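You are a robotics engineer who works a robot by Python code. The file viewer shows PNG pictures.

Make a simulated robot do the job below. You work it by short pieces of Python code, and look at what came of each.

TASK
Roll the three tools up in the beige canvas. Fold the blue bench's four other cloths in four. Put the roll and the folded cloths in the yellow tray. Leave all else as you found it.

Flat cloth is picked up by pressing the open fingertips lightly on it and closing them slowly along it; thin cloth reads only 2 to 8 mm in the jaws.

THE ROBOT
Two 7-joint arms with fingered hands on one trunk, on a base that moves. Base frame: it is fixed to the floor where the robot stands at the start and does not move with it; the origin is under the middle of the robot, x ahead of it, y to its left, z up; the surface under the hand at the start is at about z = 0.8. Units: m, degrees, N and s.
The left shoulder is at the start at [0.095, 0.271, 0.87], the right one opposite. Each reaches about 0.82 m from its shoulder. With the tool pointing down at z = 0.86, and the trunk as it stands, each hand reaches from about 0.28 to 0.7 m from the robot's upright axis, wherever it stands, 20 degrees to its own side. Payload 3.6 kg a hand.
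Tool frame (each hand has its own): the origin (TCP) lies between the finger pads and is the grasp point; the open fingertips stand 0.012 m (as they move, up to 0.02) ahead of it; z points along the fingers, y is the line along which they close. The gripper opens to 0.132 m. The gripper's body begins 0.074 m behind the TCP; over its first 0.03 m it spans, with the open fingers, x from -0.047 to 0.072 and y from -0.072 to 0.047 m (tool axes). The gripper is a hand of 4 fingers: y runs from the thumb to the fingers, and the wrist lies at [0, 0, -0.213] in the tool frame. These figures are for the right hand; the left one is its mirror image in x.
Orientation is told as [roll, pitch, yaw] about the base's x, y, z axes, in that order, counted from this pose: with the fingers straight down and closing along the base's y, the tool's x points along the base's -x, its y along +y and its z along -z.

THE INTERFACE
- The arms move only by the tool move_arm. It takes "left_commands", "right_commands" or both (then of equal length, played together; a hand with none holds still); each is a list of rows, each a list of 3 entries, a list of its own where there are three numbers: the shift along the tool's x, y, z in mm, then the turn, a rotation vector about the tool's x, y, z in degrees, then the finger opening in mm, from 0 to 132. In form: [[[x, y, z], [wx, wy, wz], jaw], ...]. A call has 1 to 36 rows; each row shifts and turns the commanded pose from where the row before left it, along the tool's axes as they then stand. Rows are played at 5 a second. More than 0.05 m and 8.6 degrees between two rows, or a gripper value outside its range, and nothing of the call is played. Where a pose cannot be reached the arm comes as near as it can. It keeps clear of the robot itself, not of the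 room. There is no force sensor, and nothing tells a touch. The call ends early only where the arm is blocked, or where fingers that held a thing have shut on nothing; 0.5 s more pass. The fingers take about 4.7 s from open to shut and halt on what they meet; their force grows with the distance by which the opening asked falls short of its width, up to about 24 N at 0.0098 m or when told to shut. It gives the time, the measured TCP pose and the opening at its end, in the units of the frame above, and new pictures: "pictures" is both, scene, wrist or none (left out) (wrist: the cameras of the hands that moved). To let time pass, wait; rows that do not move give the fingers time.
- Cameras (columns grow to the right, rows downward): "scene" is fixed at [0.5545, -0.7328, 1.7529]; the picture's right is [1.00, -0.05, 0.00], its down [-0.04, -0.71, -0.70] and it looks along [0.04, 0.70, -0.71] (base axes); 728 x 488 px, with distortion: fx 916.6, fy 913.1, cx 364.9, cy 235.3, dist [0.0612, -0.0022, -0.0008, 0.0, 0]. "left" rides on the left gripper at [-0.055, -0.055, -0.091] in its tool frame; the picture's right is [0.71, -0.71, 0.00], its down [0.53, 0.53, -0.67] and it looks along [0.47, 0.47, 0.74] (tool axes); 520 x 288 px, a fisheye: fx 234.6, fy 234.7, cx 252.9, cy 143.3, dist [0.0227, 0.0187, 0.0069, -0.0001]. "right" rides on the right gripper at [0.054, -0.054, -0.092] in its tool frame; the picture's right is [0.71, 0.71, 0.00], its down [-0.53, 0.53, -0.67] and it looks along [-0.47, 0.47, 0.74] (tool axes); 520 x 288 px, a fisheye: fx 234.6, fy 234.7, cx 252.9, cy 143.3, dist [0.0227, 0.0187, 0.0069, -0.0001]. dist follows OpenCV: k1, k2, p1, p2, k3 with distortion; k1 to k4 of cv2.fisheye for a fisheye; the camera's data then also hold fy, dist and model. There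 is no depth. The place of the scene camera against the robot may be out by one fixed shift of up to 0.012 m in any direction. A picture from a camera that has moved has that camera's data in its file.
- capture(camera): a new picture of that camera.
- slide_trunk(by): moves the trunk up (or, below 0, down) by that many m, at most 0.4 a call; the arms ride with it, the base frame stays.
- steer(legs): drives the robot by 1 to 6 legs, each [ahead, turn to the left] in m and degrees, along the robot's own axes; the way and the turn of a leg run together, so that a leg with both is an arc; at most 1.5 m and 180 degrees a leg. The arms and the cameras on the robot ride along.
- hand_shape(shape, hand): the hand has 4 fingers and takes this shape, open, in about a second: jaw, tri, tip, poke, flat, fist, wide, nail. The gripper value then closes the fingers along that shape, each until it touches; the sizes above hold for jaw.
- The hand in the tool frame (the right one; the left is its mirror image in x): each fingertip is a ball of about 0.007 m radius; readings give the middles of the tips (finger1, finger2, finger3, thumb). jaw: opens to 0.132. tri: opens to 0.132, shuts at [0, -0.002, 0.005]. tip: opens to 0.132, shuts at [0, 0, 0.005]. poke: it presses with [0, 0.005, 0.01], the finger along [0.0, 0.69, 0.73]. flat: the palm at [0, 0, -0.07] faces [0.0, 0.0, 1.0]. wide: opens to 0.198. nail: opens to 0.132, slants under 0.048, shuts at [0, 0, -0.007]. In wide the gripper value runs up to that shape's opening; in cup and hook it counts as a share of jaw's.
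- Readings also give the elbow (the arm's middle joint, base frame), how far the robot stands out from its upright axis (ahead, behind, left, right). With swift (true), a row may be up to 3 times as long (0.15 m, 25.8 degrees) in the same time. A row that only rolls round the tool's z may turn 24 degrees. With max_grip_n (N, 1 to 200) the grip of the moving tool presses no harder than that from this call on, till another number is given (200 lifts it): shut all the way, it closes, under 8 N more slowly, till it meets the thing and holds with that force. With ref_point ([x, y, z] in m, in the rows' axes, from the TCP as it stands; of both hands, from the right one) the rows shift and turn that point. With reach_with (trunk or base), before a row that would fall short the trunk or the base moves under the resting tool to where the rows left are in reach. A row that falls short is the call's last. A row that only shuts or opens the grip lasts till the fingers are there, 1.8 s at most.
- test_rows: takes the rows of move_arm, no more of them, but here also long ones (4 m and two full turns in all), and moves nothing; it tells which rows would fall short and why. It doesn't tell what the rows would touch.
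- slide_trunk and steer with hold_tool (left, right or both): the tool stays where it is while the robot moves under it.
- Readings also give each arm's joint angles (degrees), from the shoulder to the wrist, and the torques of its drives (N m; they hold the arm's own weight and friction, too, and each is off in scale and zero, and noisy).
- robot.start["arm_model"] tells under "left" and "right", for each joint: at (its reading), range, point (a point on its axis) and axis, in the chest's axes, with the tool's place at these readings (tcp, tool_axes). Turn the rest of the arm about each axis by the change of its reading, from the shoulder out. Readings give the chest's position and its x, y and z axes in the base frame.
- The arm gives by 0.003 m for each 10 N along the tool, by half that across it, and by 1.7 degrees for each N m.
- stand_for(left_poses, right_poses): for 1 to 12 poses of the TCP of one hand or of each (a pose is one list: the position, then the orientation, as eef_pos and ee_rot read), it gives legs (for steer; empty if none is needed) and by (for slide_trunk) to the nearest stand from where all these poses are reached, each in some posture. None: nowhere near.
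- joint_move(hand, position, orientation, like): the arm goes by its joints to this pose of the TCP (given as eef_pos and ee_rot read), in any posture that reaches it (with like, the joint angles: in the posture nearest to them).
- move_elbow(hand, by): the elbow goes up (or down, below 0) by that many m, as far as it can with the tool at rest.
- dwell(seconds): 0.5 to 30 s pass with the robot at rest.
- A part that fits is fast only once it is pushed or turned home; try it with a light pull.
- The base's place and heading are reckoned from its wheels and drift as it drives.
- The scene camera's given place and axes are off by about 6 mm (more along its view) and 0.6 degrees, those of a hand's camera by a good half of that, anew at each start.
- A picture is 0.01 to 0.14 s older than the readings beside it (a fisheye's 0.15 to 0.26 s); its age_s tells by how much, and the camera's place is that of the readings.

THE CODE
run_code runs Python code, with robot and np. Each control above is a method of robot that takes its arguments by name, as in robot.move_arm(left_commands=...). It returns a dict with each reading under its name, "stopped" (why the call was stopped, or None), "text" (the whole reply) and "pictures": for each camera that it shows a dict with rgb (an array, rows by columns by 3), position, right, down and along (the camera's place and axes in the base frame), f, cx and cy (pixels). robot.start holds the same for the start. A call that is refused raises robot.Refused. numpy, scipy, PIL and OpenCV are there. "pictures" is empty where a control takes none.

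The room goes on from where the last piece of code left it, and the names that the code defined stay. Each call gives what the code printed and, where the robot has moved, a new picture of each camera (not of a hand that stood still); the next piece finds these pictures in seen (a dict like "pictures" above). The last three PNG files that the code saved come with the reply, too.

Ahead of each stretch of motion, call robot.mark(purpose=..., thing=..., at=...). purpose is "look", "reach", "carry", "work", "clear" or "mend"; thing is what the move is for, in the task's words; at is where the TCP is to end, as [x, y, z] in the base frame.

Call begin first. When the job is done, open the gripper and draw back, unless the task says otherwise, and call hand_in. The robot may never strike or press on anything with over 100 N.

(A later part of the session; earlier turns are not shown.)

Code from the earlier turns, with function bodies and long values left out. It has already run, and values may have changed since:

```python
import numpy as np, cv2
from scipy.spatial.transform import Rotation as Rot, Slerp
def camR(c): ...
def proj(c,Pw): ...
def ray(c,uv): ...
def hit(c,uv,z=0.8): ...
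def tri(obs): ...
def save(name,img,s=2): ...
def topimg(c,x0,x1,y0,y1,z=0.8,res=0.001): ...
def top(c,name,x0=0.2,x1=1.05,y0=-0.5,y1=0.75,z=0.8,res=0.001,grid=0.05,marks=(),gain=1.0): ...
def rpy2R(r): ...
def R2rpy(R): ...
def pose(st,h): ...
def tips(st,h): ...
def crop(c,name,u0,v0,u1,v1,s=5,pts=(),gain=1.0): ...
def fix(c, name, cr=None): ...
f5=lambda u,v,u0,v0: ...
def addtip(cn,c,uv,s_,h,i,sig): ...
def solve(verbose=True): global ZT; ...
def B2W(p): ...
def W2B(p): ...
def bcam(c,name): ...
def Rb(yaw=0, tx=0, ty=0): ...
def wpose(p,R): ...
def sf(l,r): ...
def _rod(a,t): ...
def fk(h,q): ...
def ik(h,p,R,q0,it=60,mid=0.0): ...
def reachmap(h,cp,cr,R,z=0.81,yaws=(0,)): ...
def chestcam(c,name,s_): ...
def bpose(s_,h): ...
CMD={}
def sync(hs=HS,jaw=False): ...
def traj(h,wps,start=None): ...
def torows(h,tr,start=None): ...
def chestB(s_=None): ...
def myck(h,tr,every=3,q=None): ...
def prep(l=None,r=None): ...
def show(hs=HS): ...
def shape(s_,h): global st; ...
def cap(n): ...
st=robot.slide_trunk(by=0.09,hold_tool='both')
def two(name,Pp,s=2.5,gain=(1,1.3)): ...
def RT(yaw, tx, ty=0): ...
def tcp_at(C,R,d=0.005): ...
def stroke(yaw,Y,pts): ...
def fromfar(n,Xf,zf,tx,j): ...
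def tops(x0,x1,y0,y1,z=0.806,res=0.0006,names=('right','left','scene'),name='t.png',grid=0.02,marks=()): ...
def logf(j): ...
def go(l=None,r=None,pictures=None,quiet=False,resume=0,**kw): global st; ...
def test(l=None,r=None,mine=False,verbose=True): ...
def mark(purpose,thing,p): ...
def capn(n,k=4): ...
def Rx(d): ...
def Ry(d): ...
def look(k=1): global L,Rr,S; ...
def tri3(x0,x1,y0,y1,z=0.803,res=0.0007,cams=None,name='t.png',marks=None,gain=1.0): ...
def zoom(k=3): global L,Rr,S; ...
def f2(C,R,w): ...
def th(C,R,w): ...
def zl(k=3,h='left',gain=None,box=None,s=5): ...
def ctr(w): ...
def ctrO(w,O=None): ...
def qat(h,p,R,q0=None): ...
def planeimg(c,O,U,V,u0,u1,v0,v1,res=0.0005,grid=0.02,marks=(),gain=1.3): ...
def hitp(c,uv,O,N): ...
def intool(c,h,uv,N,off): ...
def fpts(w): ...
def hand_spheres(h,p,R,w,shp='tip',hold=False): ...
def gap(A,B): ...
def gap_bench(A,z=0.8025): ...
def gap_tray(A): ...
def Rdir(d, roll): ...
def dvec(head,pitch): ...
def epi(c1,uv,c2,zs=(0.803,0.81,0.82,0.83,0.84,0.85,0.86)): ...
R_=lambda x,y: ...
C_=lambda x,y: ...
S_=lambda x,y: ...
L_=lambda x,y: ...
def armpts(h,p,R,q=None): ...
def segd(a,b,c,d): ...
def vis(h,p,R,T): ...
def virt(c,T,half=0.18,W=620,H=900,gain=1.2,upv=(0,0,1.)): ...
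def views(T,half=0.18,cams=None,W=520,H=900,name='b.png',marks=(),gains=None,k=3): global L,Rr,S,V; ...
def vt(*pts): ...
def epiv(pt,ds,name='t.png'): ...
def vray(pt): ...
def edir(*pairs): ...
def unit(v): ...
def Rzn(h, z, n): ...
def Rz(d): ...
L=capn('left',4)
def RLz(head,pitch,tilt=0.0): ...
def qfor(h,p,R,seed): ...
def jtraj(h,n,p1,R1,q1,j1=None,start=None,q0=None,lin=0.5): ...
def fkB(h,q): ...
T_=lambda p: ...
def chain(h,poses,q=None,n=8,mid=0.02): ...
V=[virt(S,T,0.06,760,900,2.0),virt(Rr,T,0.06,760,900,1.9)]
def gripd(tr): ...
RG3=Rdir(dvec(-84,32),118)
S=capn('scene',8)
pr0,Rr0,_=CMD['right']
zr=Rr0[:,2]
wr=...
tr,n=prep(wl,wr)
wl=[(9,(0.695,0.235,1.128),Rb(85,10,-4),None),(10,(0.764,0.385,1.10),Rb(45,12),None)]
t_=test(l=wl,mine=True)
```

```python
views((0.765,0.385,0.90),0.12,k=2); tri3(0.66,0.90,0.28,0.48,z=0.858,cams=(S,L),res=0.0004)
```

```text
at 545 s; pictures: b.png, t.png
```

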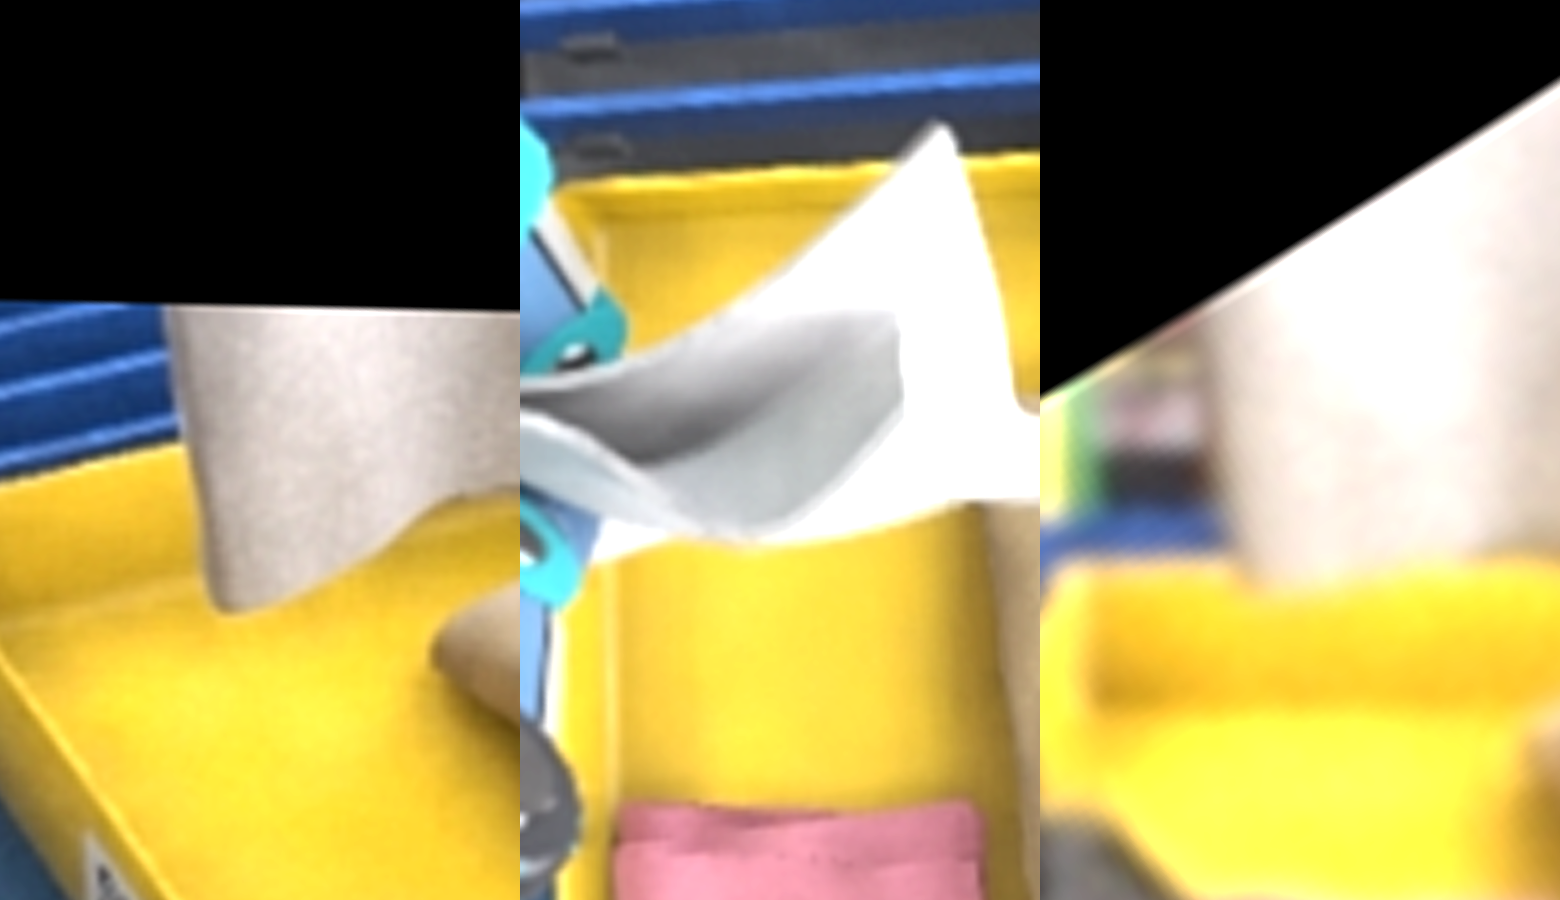

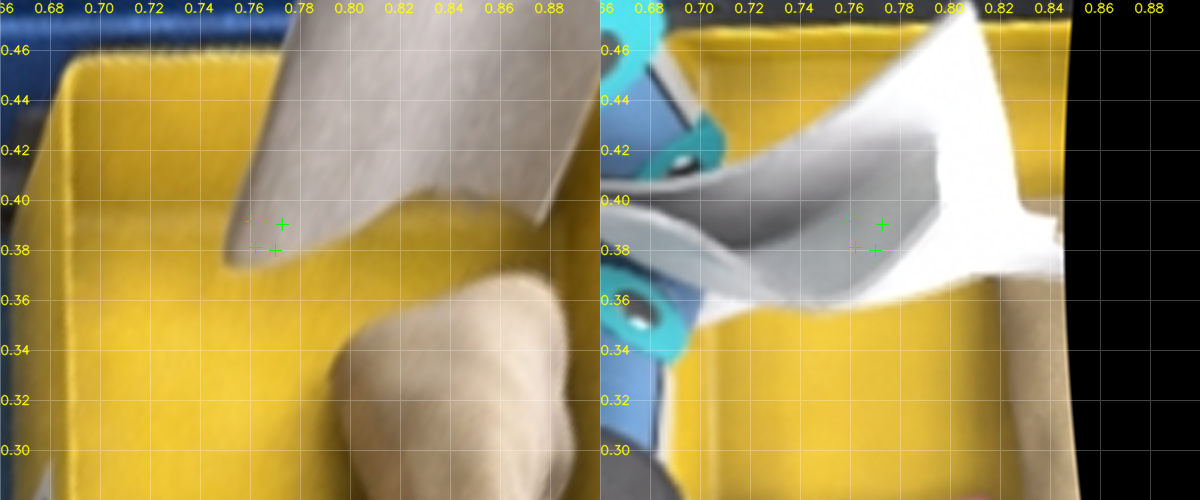

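```python
RT2=Rb(45,3,0)
wl=[(7,(0.757,0.418,1.085),RT2,None),(4,(0.758,0.408,1.05),RT2,None),(5,(0.760,0.35,1.003),RT2,None),(5,(0.762,0.282,0.955),Rb(45,4,3),None),(5,(0.764,0.224,0.922),Rb(45,4,6),None)]
t_=test(l=wl,mine=True); assert 'every row is in reach' in t_
mark('work','grey cloth',(0.764,0.224,0.922))
go(l=wl); look(2); tri3(0.66,0.92,0.16,0.48,z=0.81,cams=(S,L),res=0.0005)
```

```text
left rows 26 max step 17.3 mm 1.5 deg
l 0 [0.763 0.389 1.099] [ 113.   57. -112.   50.  -57.   81.  -36.] elbow [0.44 0.41 1.28] 
l 3 [0.759 0.407 1.094] [ 107.   55. -103.   41.  -62.   89.  -40.] elbow [0.45 0.4  1.26] 
l 6 [0.757 0.418 1.085] [104.  51. -99.  31. -65.  95. -45.] elbow [0.46 0.39 1.25] 
l 9 [0.758 0.412 1.06 ] [102.  53. -97.  38. -67.  92. -42.] elbow [0.46 0.4  1.24] 
l 12 [0.759 0.391 1.031] [ 99.  54. -95.  44. -69.  88. -36.] elbow [0.46 0.41 1.23] 
l 15 [0.76  0.35  1.003] [ 98.  52. -94.  51. -70.  85. -29.] elbow [0.46 0.4  1.22] 
l 18 [0.761 0.309 0.973] [ 96.  49. -94.  55. -73.  81. -21.] elbow [0.47 0.39 1.21] 
l 21 [0.762 0.269 0.947] [ 95.  44. -94.  57. -77.  79. -15.] elbow [0.48 0.37 1.19] 
l 24 [0.764 0.231 0.926] [ 94.  38. -94.  55. -79.  79. -11.] elbow [0.49 0.34 1.18] 
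l 25 [0.764 0.224 0.922] [ 94.  37. -94.  54. -80.  79. -10.] elbow [0.5  0.33 1.18] 
every row is in reach
left fingertips at the last pose, as now bent (base frame): [[0.629, 0.502, 0.916], [0.617, 0.499, 0.914], [0.624, 0.491, 0.917], [0.631, 0.492, 0.918]]
t 553.8
left p [0.7652 0.2231 0.9239] err mm [ 1.2 -0.9  1.9] deg [-0.1 -0.3 -0.2] w 0.0 jaw q [ 105.   34. -120.   54.  -56.   68.  -15.] tau [17.32, 3.99, 2.92, -4.1, -0.17, -0.08, 0.05]
at 557 s; pictures: scene, left, b.png, t.png
```

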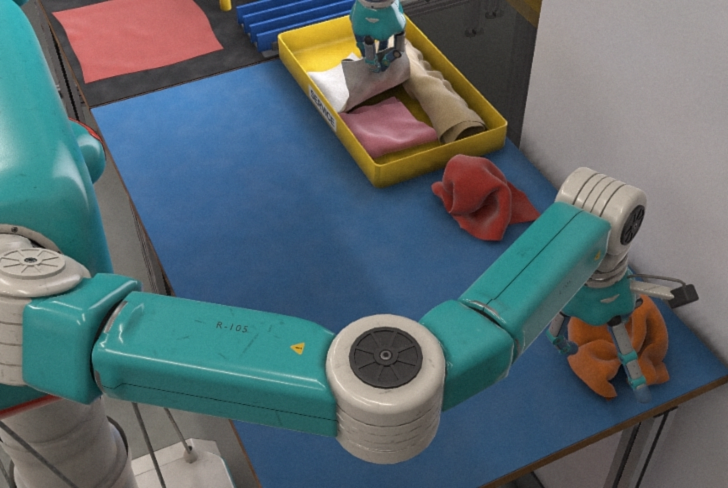

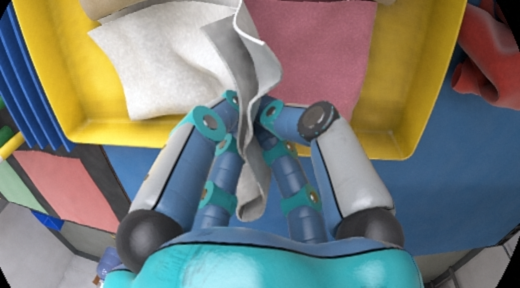

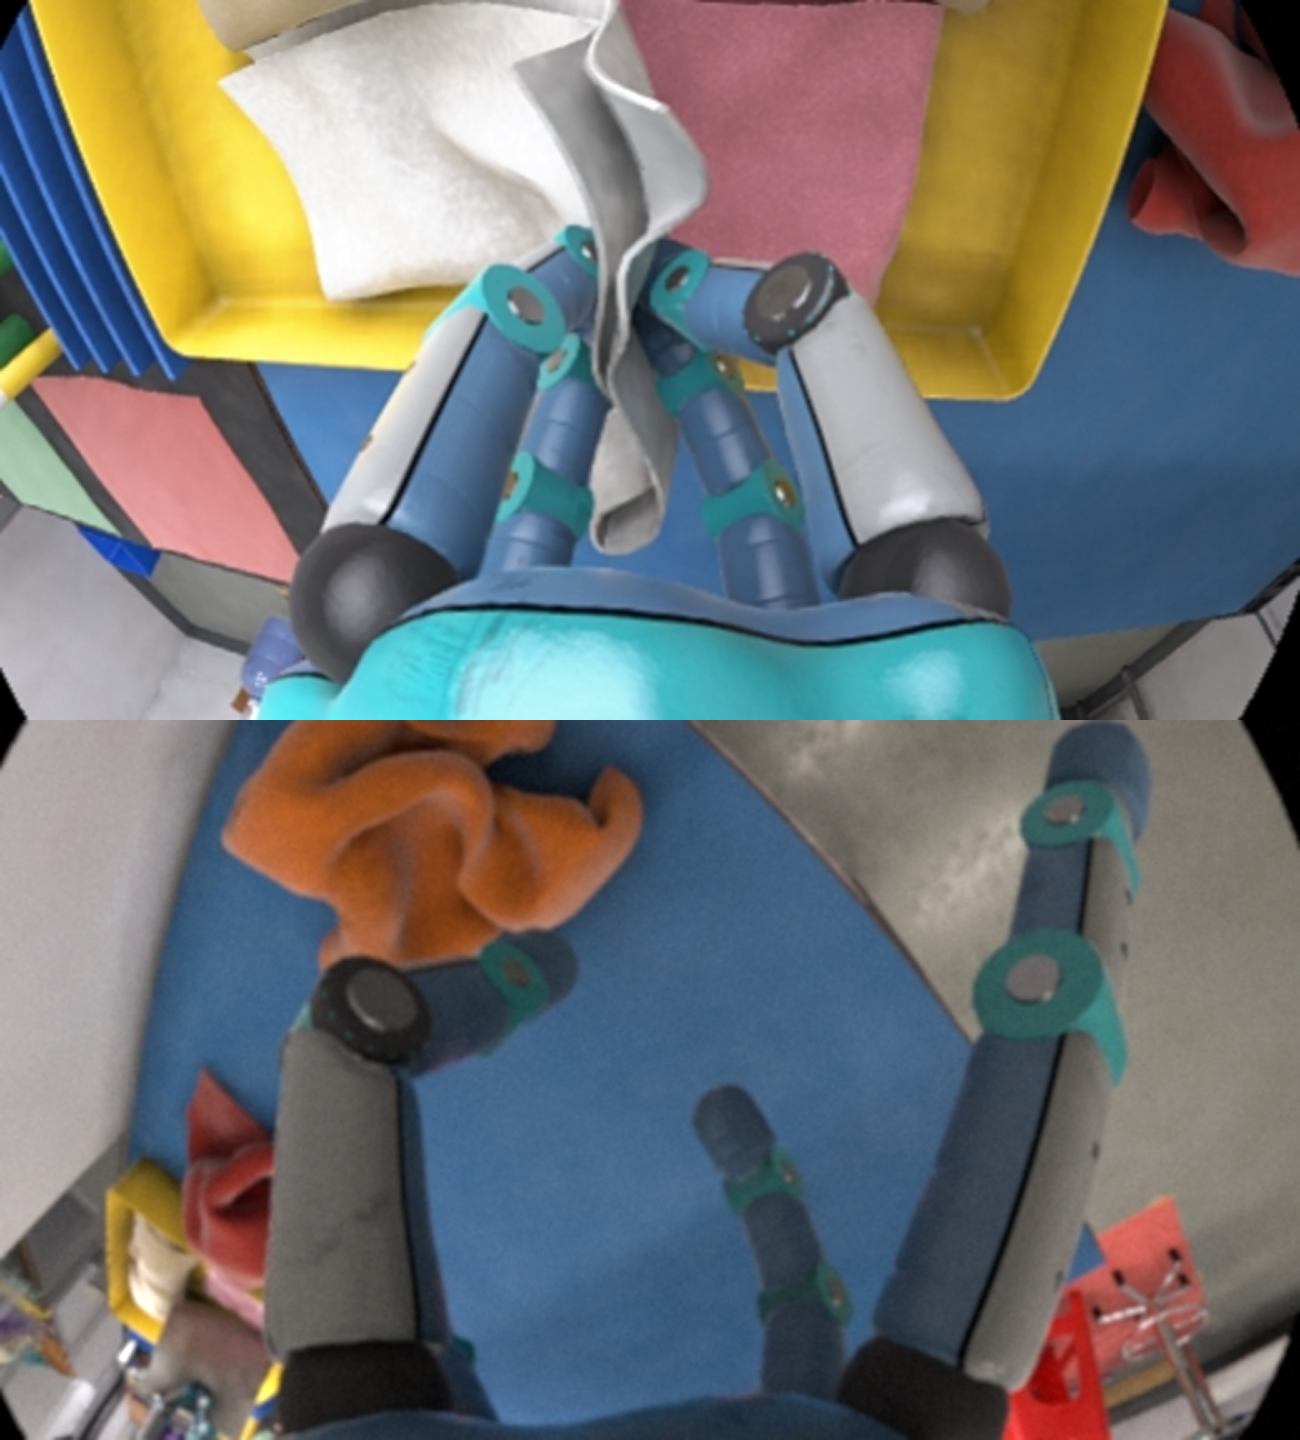

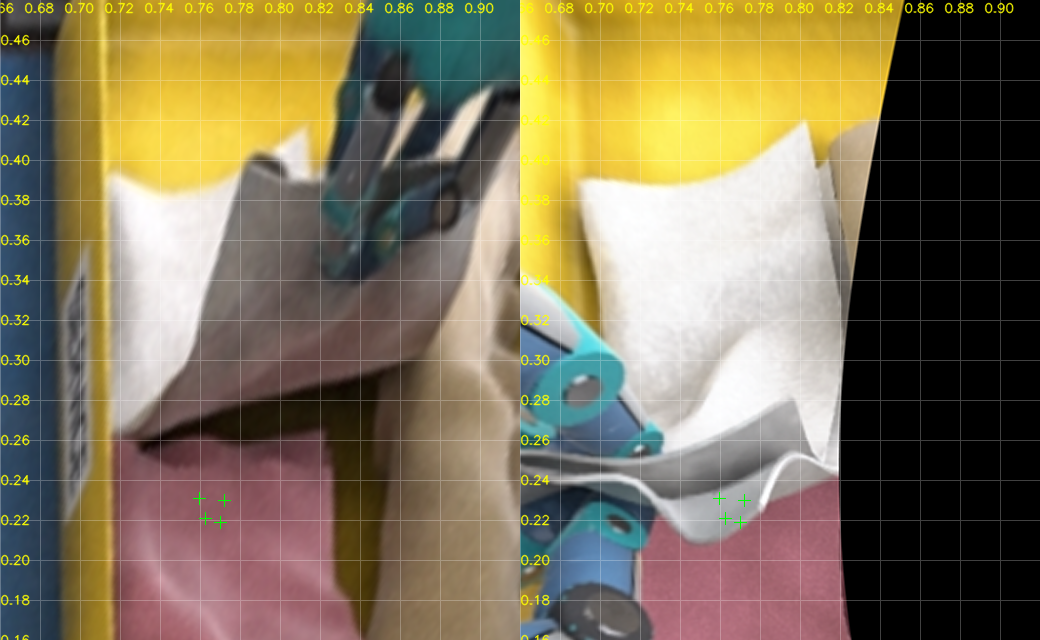

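```python
for ty in (-38,-32,-26):
    Rf=Rb(50,5,ty); 
    for w in (0,30,40):
        A=hand_spheres('left',(0.760,0.361,0.835),Rf,w,'jaw'); m=A[0][:,1]+A[1]>0.46
        print(ty,w,round(gap_tray(A),4),round(gap_bench(A,0.813),4),'lowest beyond Y .46',np.round((A[0][m,2]-A[1][m]).min(),3) if m.any() else None)
# height of the rack on the other bench
print([np.round(tri([(S,a),(L,b)])[0],3) for a,b in [((262,52),(72,150))]])
```

```text
-38 0 0.0138 0.0097 lowest beyond Y .46 0.886
-38 30 0.0138 0.0017 lowest beyond Y .46 0.886
-38 40 0.0113 -0.0009 lowest beyond Y .46 0.886
-32 0 0.0209 0.0098 lowest beyond Y .46 0.913
-32 30 0.0137 0.0026 lowest beyond Y .46 0.913
-32 40 0.0111 0.0002 lowest beyond Y .46 0.913
-26 0 0.021 0.0101 lowest beyond Y .46 0.933
-26 30 0.0136 0.0037 lowest beyond Y .46 0.933
-26 40 0.0109 0.0015 lowest beyond Y .46 0.933
[array([0.66 , 0.473, 0.835])]
at 557 s; pictures: none, as the robot has not moved
```

```python
Rf=Rb(50,5,-33)
wl=[(4,(0.765,0.268,0.926),Rb(47,4,-6),None),(4,(0.763,0.321,0.893),Rb(49,5,-20),None),(4,(0.761,0.352,0.856),Rb(50,5,-30),None),(3,(0.760,0.361,0.835),Rf,None)]
t_=test(l=wl); assert 'every row is in reach' in t_
print([round(float(gap_tray(hand_spheres('left',p,R,0,'jaw'))),3) for p,R,j in traj('left',wl)])
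mark('work','grey cloth',(0.760,0.361,0.835))
go(l=wl); look(2); S=capn('scene',4); tri3(0.66,0.92,0.20,0.48,z=0.815,cams=(S,L),res=0.0005); crop(S,'c.png',290,10,440,130,8,gain=1.0)
```

```text
left rows 15 max step 17.6 mm 3.7 deg
every row is in reach
left fingertips at the last pose, as now bent (base frame): [[0.576, 0.622, 0.826], [0.566, 0.617, 0.825], [0.571, 0.613, 0.833], [0.578, 0.616, 0.834]]
[0.081, 0.082, 0.083, 0.083, 0.08, 0.074, 0.067, 0.057, 0.047, 0.038, 0.031, 0.025, 0.023, 0.021, 0.021]
t 564.2
left p [0.7614 0.3614 0.8371] err mm [1.4 0.4 2.1] deg [-0.1 -0.3 -0.1] w 0.0 jaw q [  75.   38. -103.   11.  -23.   81.  -63.] tau [17.09, 5.84, 1.45, -3.17, 0.31, 0.07, 0.11]
at 564 s; pictures: scene, left, b.png, t.png, c.png
```

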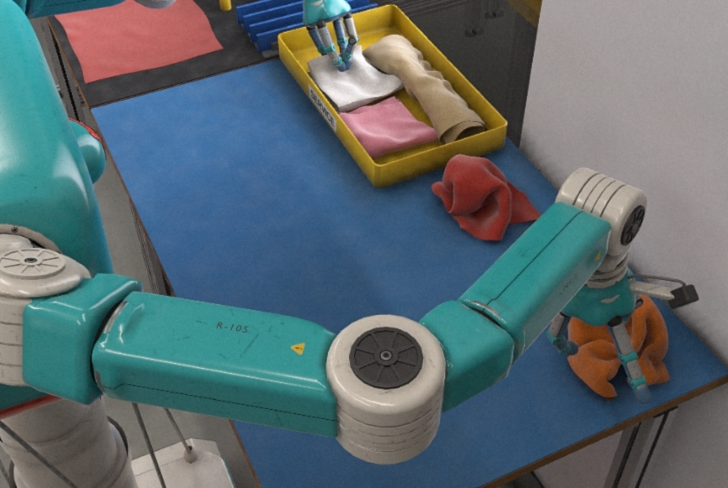

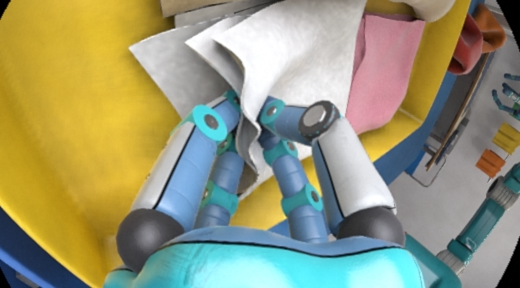

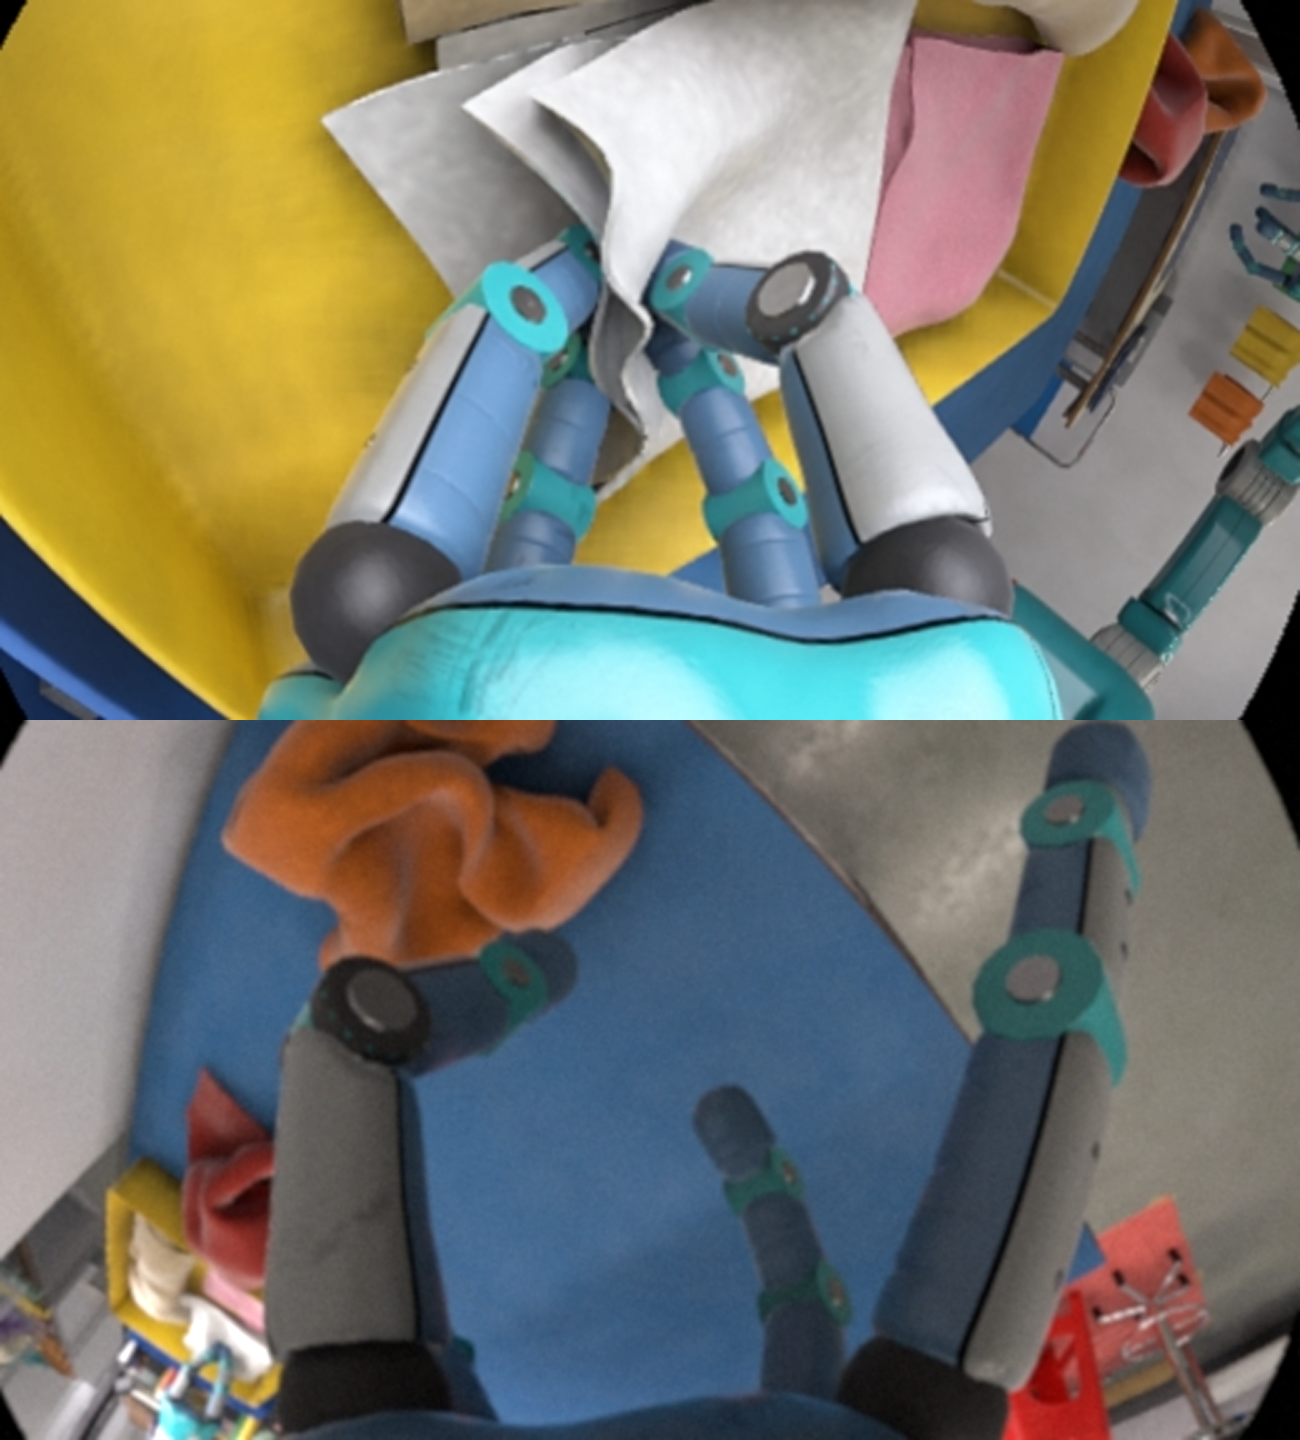

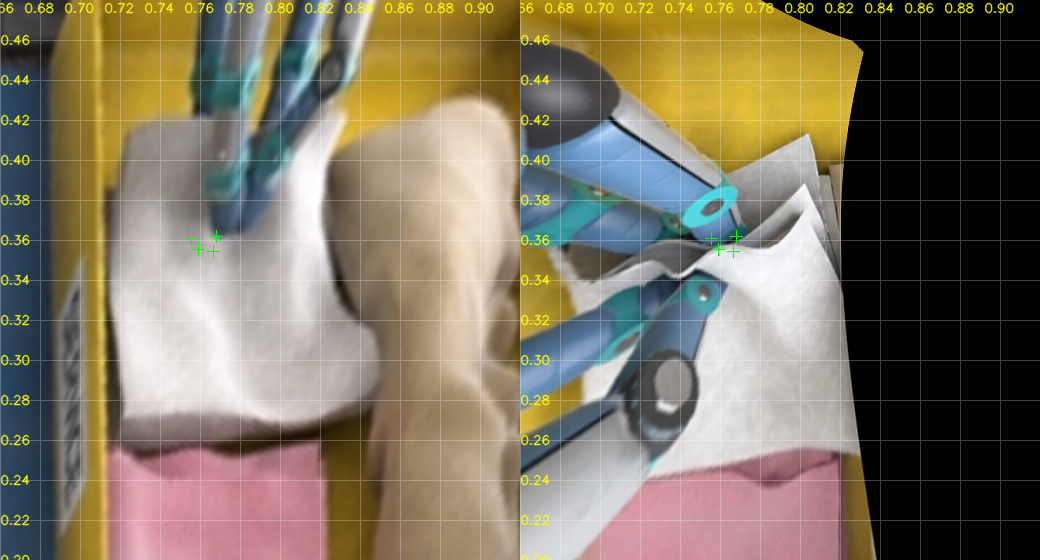

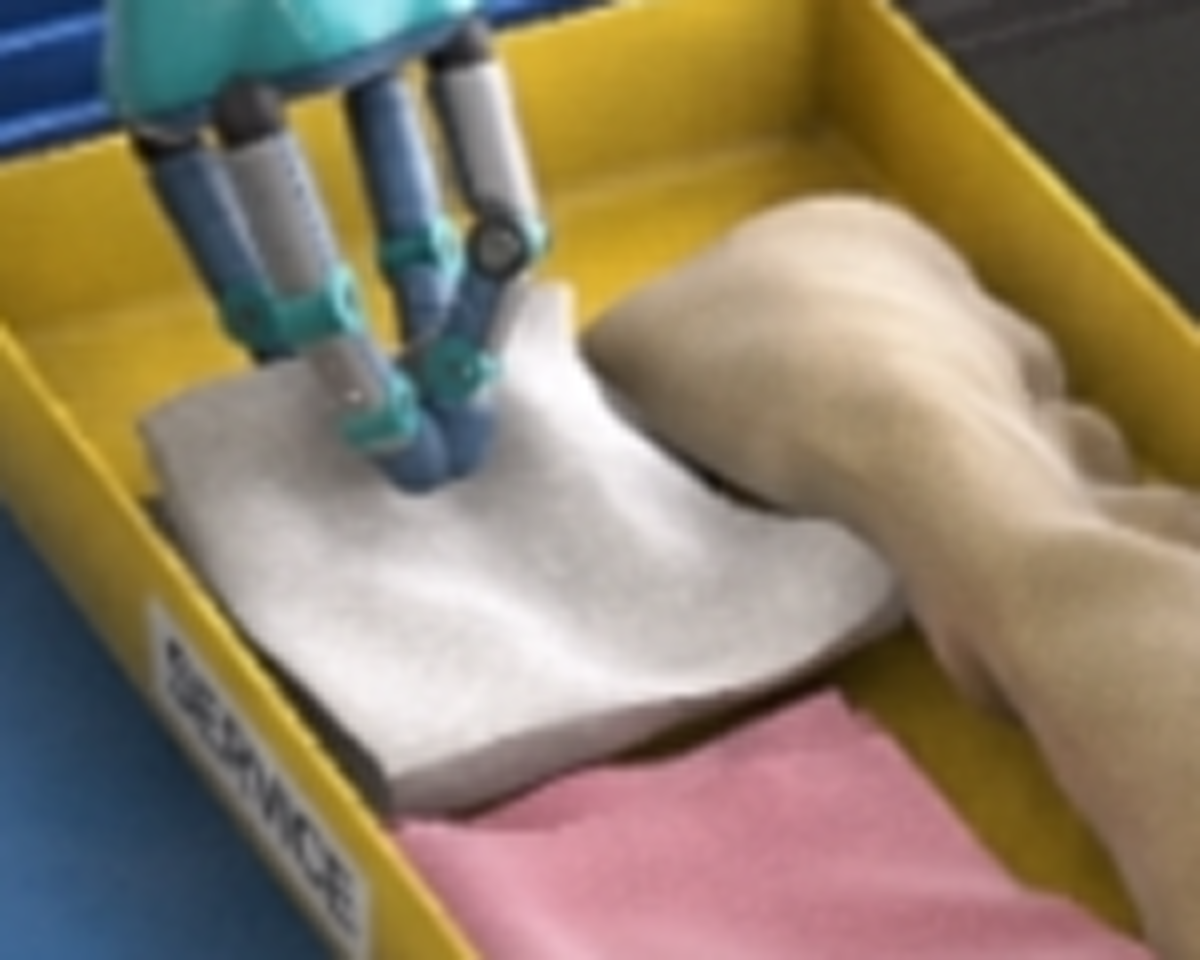

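```python
cs_=lambda x,y:(290+x/8,10+y/8)
print('held far',tri([(L,(530/2.5,97/2.5)),(S,cs_(570,287))]),tri([(L,(465/2.5,105/2.5)),(S,cs_(570,287))]))
print('held near',tri([(L,(603/2.5,495/2.5)),(S,cs_(140,420))]))
print('low far',hit(L,(322/2.5,120/2.5),0.814),hit(L,(440/2.5,40/2.5),0.812))
```

```text
held far (array([0.8121, 0.385 , 0.8414]), [0.004435206324815898, 0.004433192510910381]) (array([0.8131, 0.3922, 0.8373]), [0.006576033580060776, 0.00657444655907686])
held near (array([0.7115, 0.372 , 0.8417]), [0.0027214295358979975, 0.0027182725921252077])
low far [0.8033 0.4131 0.814 ] [0.8137 0.391  0.812 ]
at 564 s; pictures: none, as the robot has not moved
```

```python
p0=CMD['left'][0].copy()
wl=[(4,p0+[-0.001,0,0.003],Rf,28),(3,p0+[-0.003,0.008,0.012],Rb(50,6,-32),36),(4,p0+[-0.008,0.030,0.045],Rb(50,8,-27),40),(5,p0+[-0.02,0.01,0.10],Rb(48,10,-16),44)]
t_=test(l=wl,mine=True); assert 'every row is in reach' in t_
print([round(float(gap_tray(hand_spheres('left',p,R,j,'jaw'))),3) for p,R,j in traj('left',wl)])
mark('clear','grey cloth',wl[-1][1])
go(l=wl); L=capn('left',2); S=capn('scene',4); tri3(0.66,0.92,0.10,0.46,z=0.815,cams=(S,L),res=0.0005); crop(S,'c.png',290,30,490,190,7,gain=1.0)
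```

```text
left rows 16 max step 14.4 mm 2.6 deg
l 0 [0.76  0.361 0.835] [ 74.  40. -93.  15. -33.  80. -61.] elbow [0.47 0.38 1.08] 
l 3 [0.759 0.361 0.838] [ 73.  42. -82.  18. -44.  80. -59.] elbow [0.47 0.39 1.08] 
l 6 [0.757 0.369 0.847] [ 72.  47. -81.  28. -46.  76. -55.] elbow [0.46 0.42 1.09] 
l 9 [0.754 0.388 0.87 ] [ 74.  54. -81.  38. -50.  73. -50.] elbow [0.45 0.45 1.11] 
l 12 [0.747 0.385 0.904] [ 78.  61. -83.  53. -57.  69. -40.] elbow [0.43 0.47 1.15] 
l 15 [0.74  0.371 0.935] [ 83.  65. -84.  65. -65.  68. -30.] elbow [0.42 0.48 1.17] 
every row is in reach
left fingertips at the last pose, as now bent (base frame): [[0.553, 0.627, 0.928], [0.543, 0.622, 0.925], [0.548, 0.616, 0.931], [0.555, 0.618, 0.933]]
[0.019, 0.018, 0.016, 0.013, 0.012, 0.01, 0.009, 0.008, 0.011, 0.018, 0.025, 0.031, 0.037, 0.046, 0.054, 0.061]
t 568.5
left p [0.7411 0.3708 0.9366] err mm [ 1.1 -0.2  1.6] deg [-0.1 -0.2 -0.1] w 0.044 jaw q [  96.   64. -108.   65.  -48.   60.  -36.] tau [15.29, 2.77, 4.38, -3.15, 0.04, -0.09, 0.13]
at 569 s; pictures: scene, left, t.png, c.png
```

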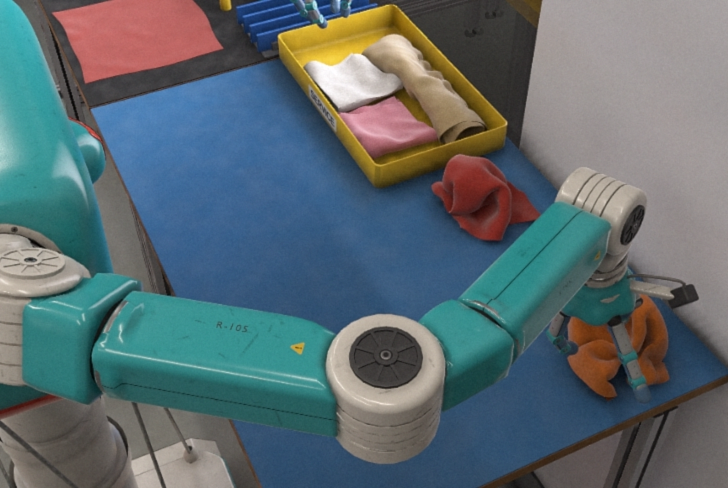

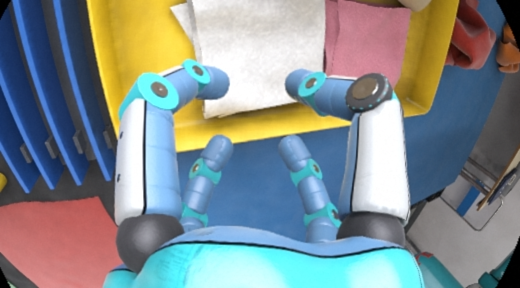

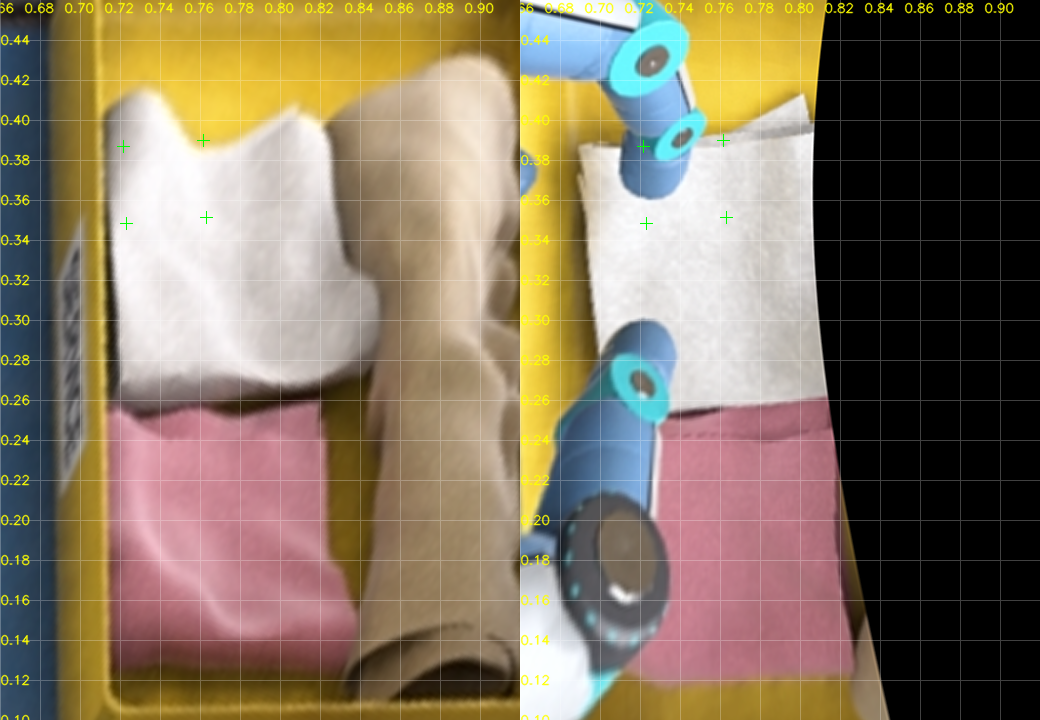

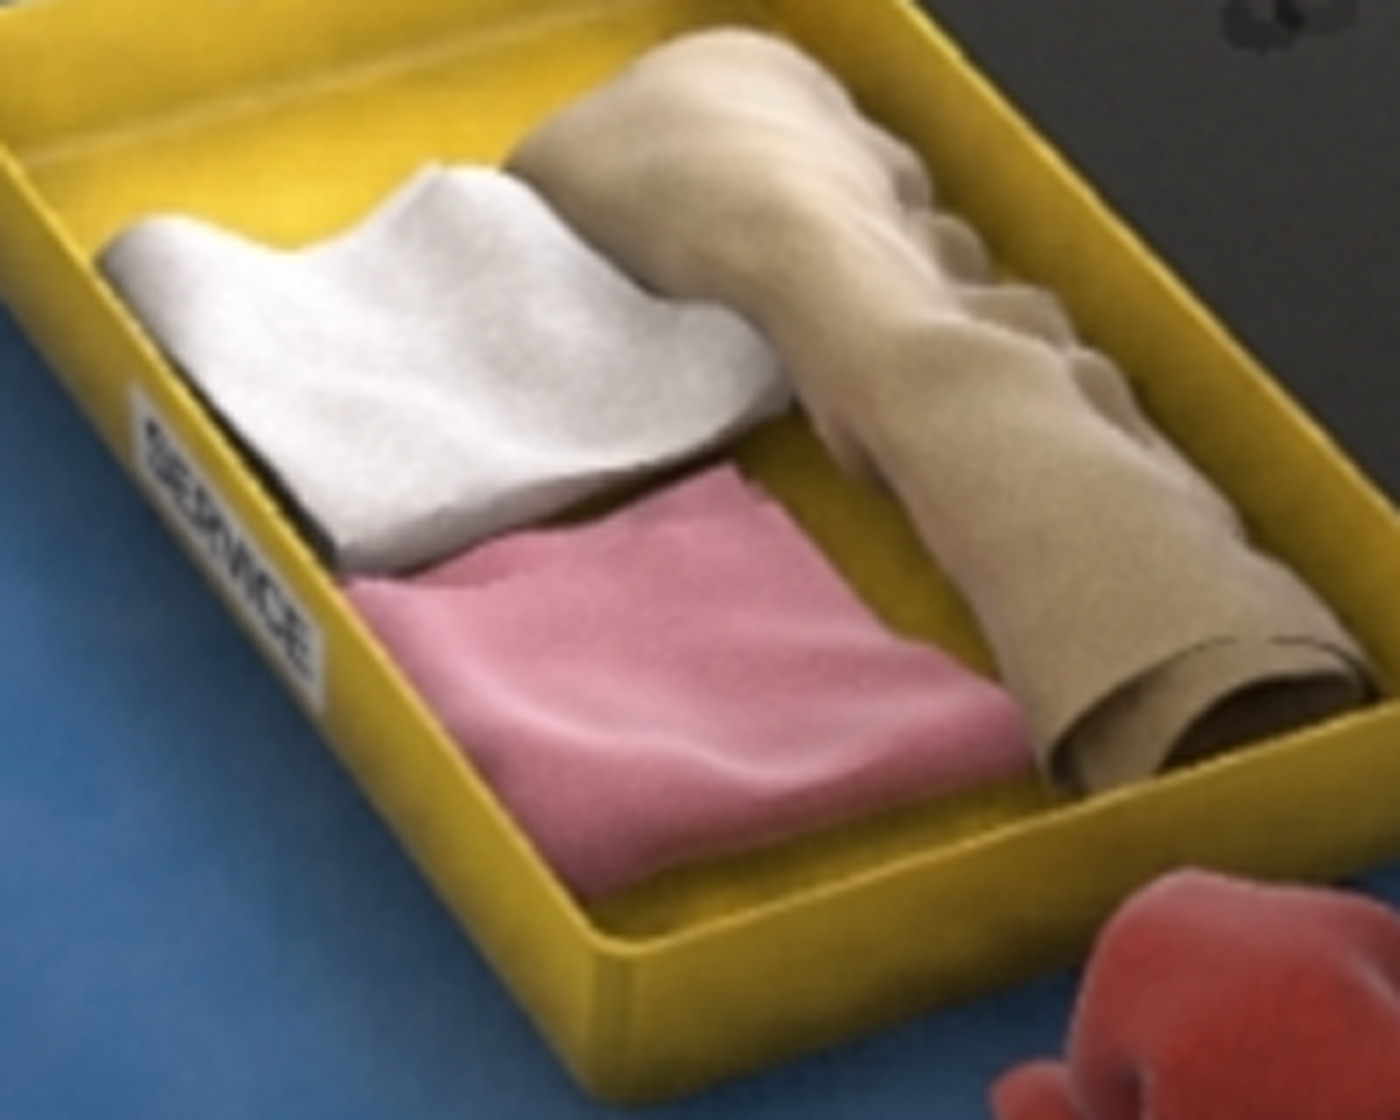

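```python
views((0.795,-0.375,0.815),0.06,H=760,W=760,cams=(capn('scene',8),capn('right',8)),gains=(1.5,2.0))
```

```text
at 569 s; pictures: b.png
```

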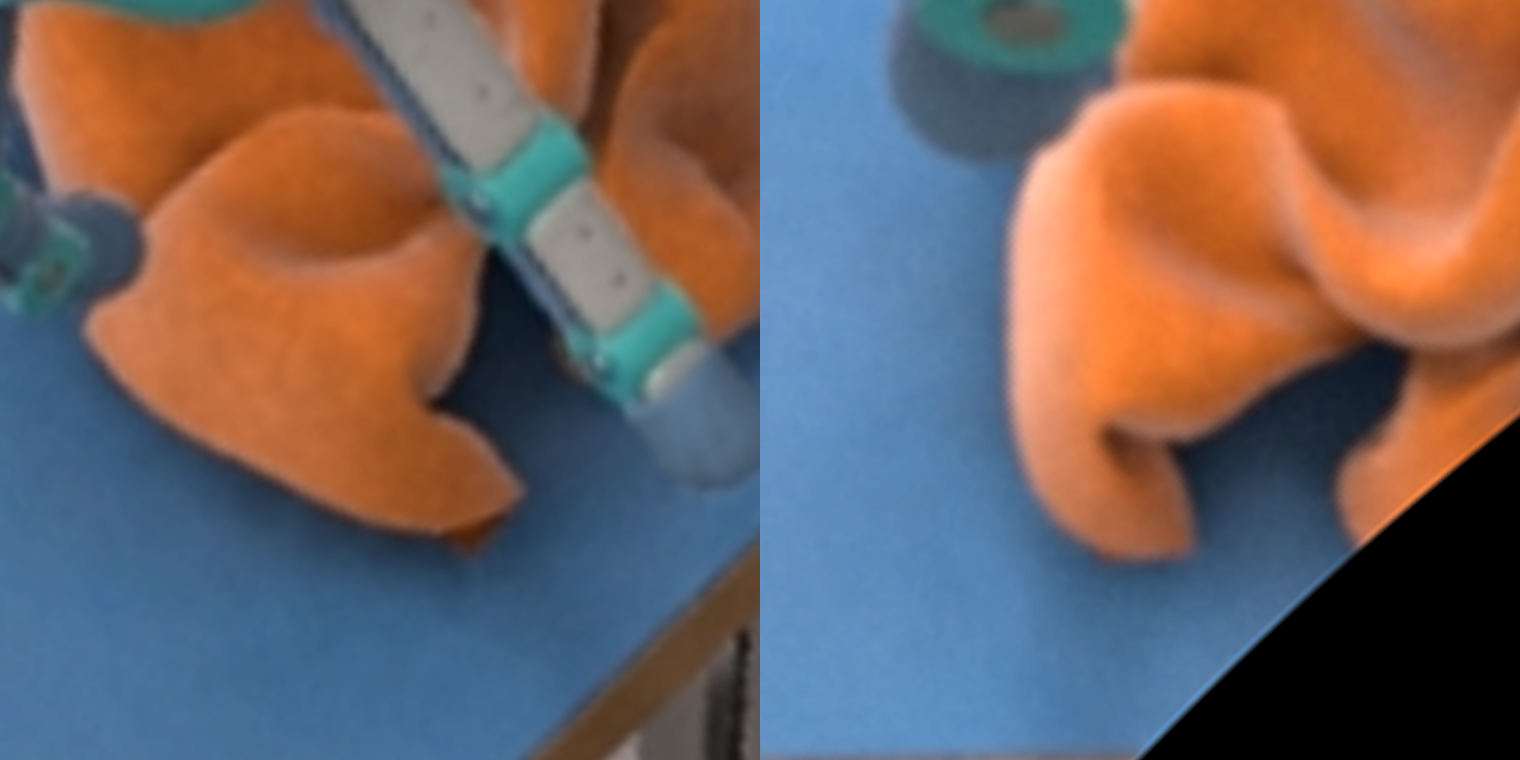

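```python
print('end right',vt((525,490),(1192,548))); print('end left',vt((440,535),(1105,555))); print('notch',vt((425,405),(1105,432))); print('near pt',vt((85,330),(1035,165)))
print('tip',hit(V[0],(470,553),0.803)); print('near edge',[np.round(hit(V[0],uv,0.805),3) for uv in ((200,437),(330,505),(400,530))],[np.round(hit(V[1],(u-760,v),0.812),3) for u,v in ((1008,300),(1020,450),(1055,520))])
print('right side',[np.round(hit(V[1],(u-760,v),0.812),3) for u,v in ((1165,450),(1190,510))])
```

```text
end right (array([ 0.804 , -0.3983,  0.7979]), array([0.0003, 0.0003]))
end left (array([ 0.7884, -0.3975,  0.7995]), array([0.003, 0.003]))
notch (array([ 0.7899, -0.3874,  0.8246]), array([0.0013, 0.0013]))
near pt (array([ 0.7768, -0.3304,  0.8049]), array([0.0026, 0.0026]))
tip [ 0.7857 -0.4023  0.803 ]
near edge [array([ 0.773, -0.356,  0.805]), array([ 0.777, -0.381,  0.805]), array([ 0.781, -0.392,  0.805])] [array([ 0.774, -0.361,  0.812]), array([ 0.776, -0.386,  0.812]), array([ 0.782, -0.397,  0.812])]
right side [array([ 0.799, -0.386,  0.812]), array([ 0.803, -0.395,  0.812])]
at 569 s; pictures: none, as the robot has not moved
```

```python
RO=Rb(88,6,0); PO=np.array([0.789,-0.388,0.8180])
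wr=[(6,PO+[-0.003,0,0.045],RO,36),(5,PO,RO,34),(1,None,None,None)]
t_=test(r=wr,mine=True); assert 'every row is in reach' in t_
print(gap_bench(hand_spheres('right',PO,RO,34,'tip')),gap_bench(hand_spheres('right',PO-[0,0,0.0025],RO,10,'tip',True)))
mark('reach','orange cloth',PO)
go(r=wr,max_grip_n=6); views(PO,0.05,H=700,W=700,cams=(capn('scene',4),capn('right',4)),gains=(1.5,2.0))
```

```text
right rows 12 max step 15.8 mm 0.8 deg
r 0 [ 0.756 -0.385  0.927] [  76.   57.  -66.   66.   85.  -82. -154.] elbow [ 0.45 -0.48  1.14] 
r 3 [ 0.778 -0.387  0.888] [  76.   49.  -70.   51.   87.  -79. -161.] elbow [ 0.47 -0.44  1.12] 
r 6 [ 0.787 -0.388  0.852] [  75.   43.  -70.   40.   87.  -77. -167.] elbow [ 0.48 -0.41  1.1 ] 
r 9 [ 0.789 -0.388  0.821] [  73.   39.  -70.   34.   86.  -74. -170.] elbow [ 0.48 -0.4   1.09] 
r 11 [ 0.789 -0.388  0.818] [  73.   39.  -70.   33.   86.  -74. -170.] elbow [ 0.48 -0.4   1.08] 
every row is in reach
right fingertips at the last pose, as now bent (base frame): [[0.908, -0.155, 0.827], [0.852, -0.074, 0.81], [0.843, 0.025, 0.828], [0.902, -0.056, 0.816]]
0.00164511609132445 0.0013985022829353655
t 571.0
right p [ 0.7885 -0.3886  0.8191] err mm [-0.5 -0.6  1.1] deg [-0.  -0.1 -0.1] w 0.0339 tip q [  72.   40.  -65.   35.   82.  -75. -169.] tau [17.05, 7.1, 3.13, 1.41, -0.16, 0.12, -0.06]
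at 571 s; pictures: scene, right, b.png
```

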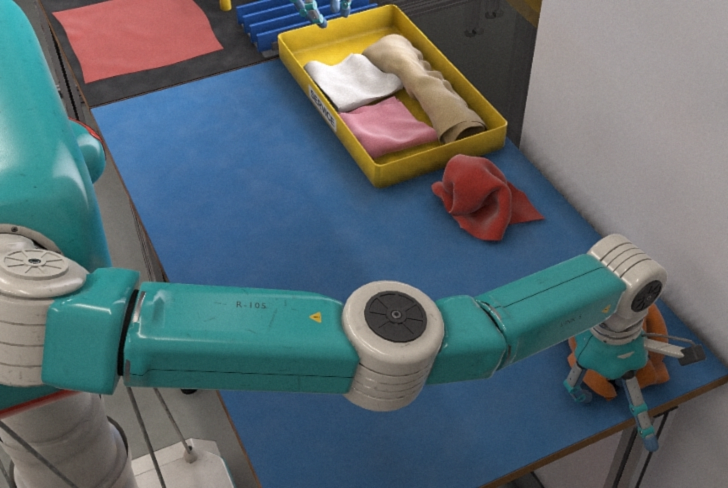

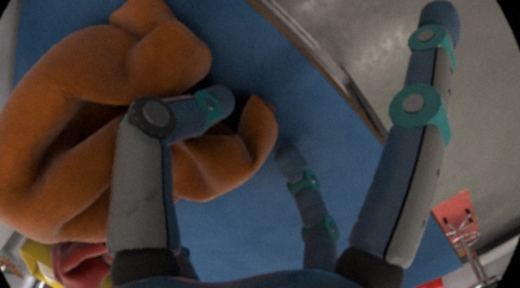

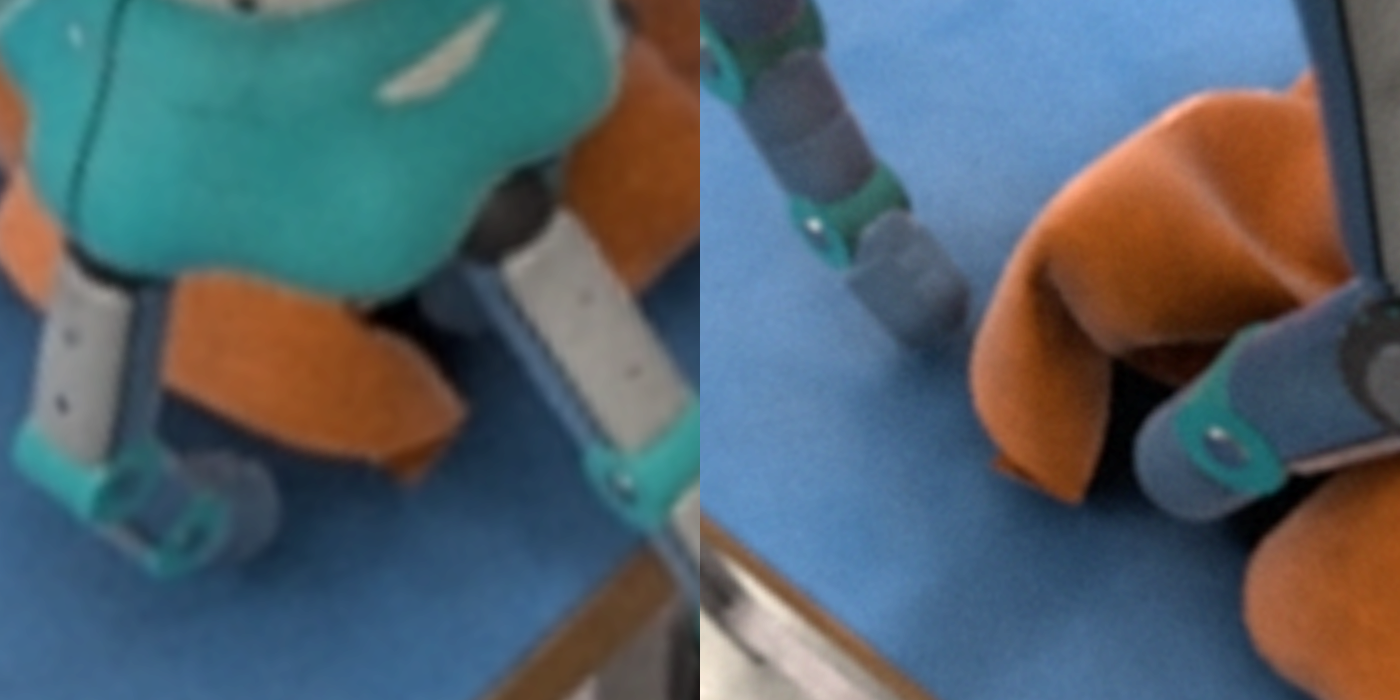

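```python
go(r=[(5,PO-[0,0,0.0018],RO,16)],max_grip_n=6,quiet=True)
go(r=[(2,PO-[0,0,0.003],RO,4),(1,None,None,0)],max_grip_n=8,quiet=True); print(st['right_gripper_width']); go(r=[(1,None,None,0)],max_grip_n=24)
views(PO,0.05,H=700,W=700,cams=(capn('scene',3),capn('right',3)),gains=(1.5,2.0))
```

```text
0.0136
t 575.1
right p [ 0.7888 -0.3888  0.817 ] err mm [-0.2 -0.8  2. ] deg [-0.1 -0.1 -0.1] w 0.0128 tip q [  72.   39.  -65.   34.   82.  -75. -169.] tau [16.77, 6.76, 3.02, 1.07, 0.01, -0.03, -0.09]
at 575 s; pictures: scene, right, b.png
```

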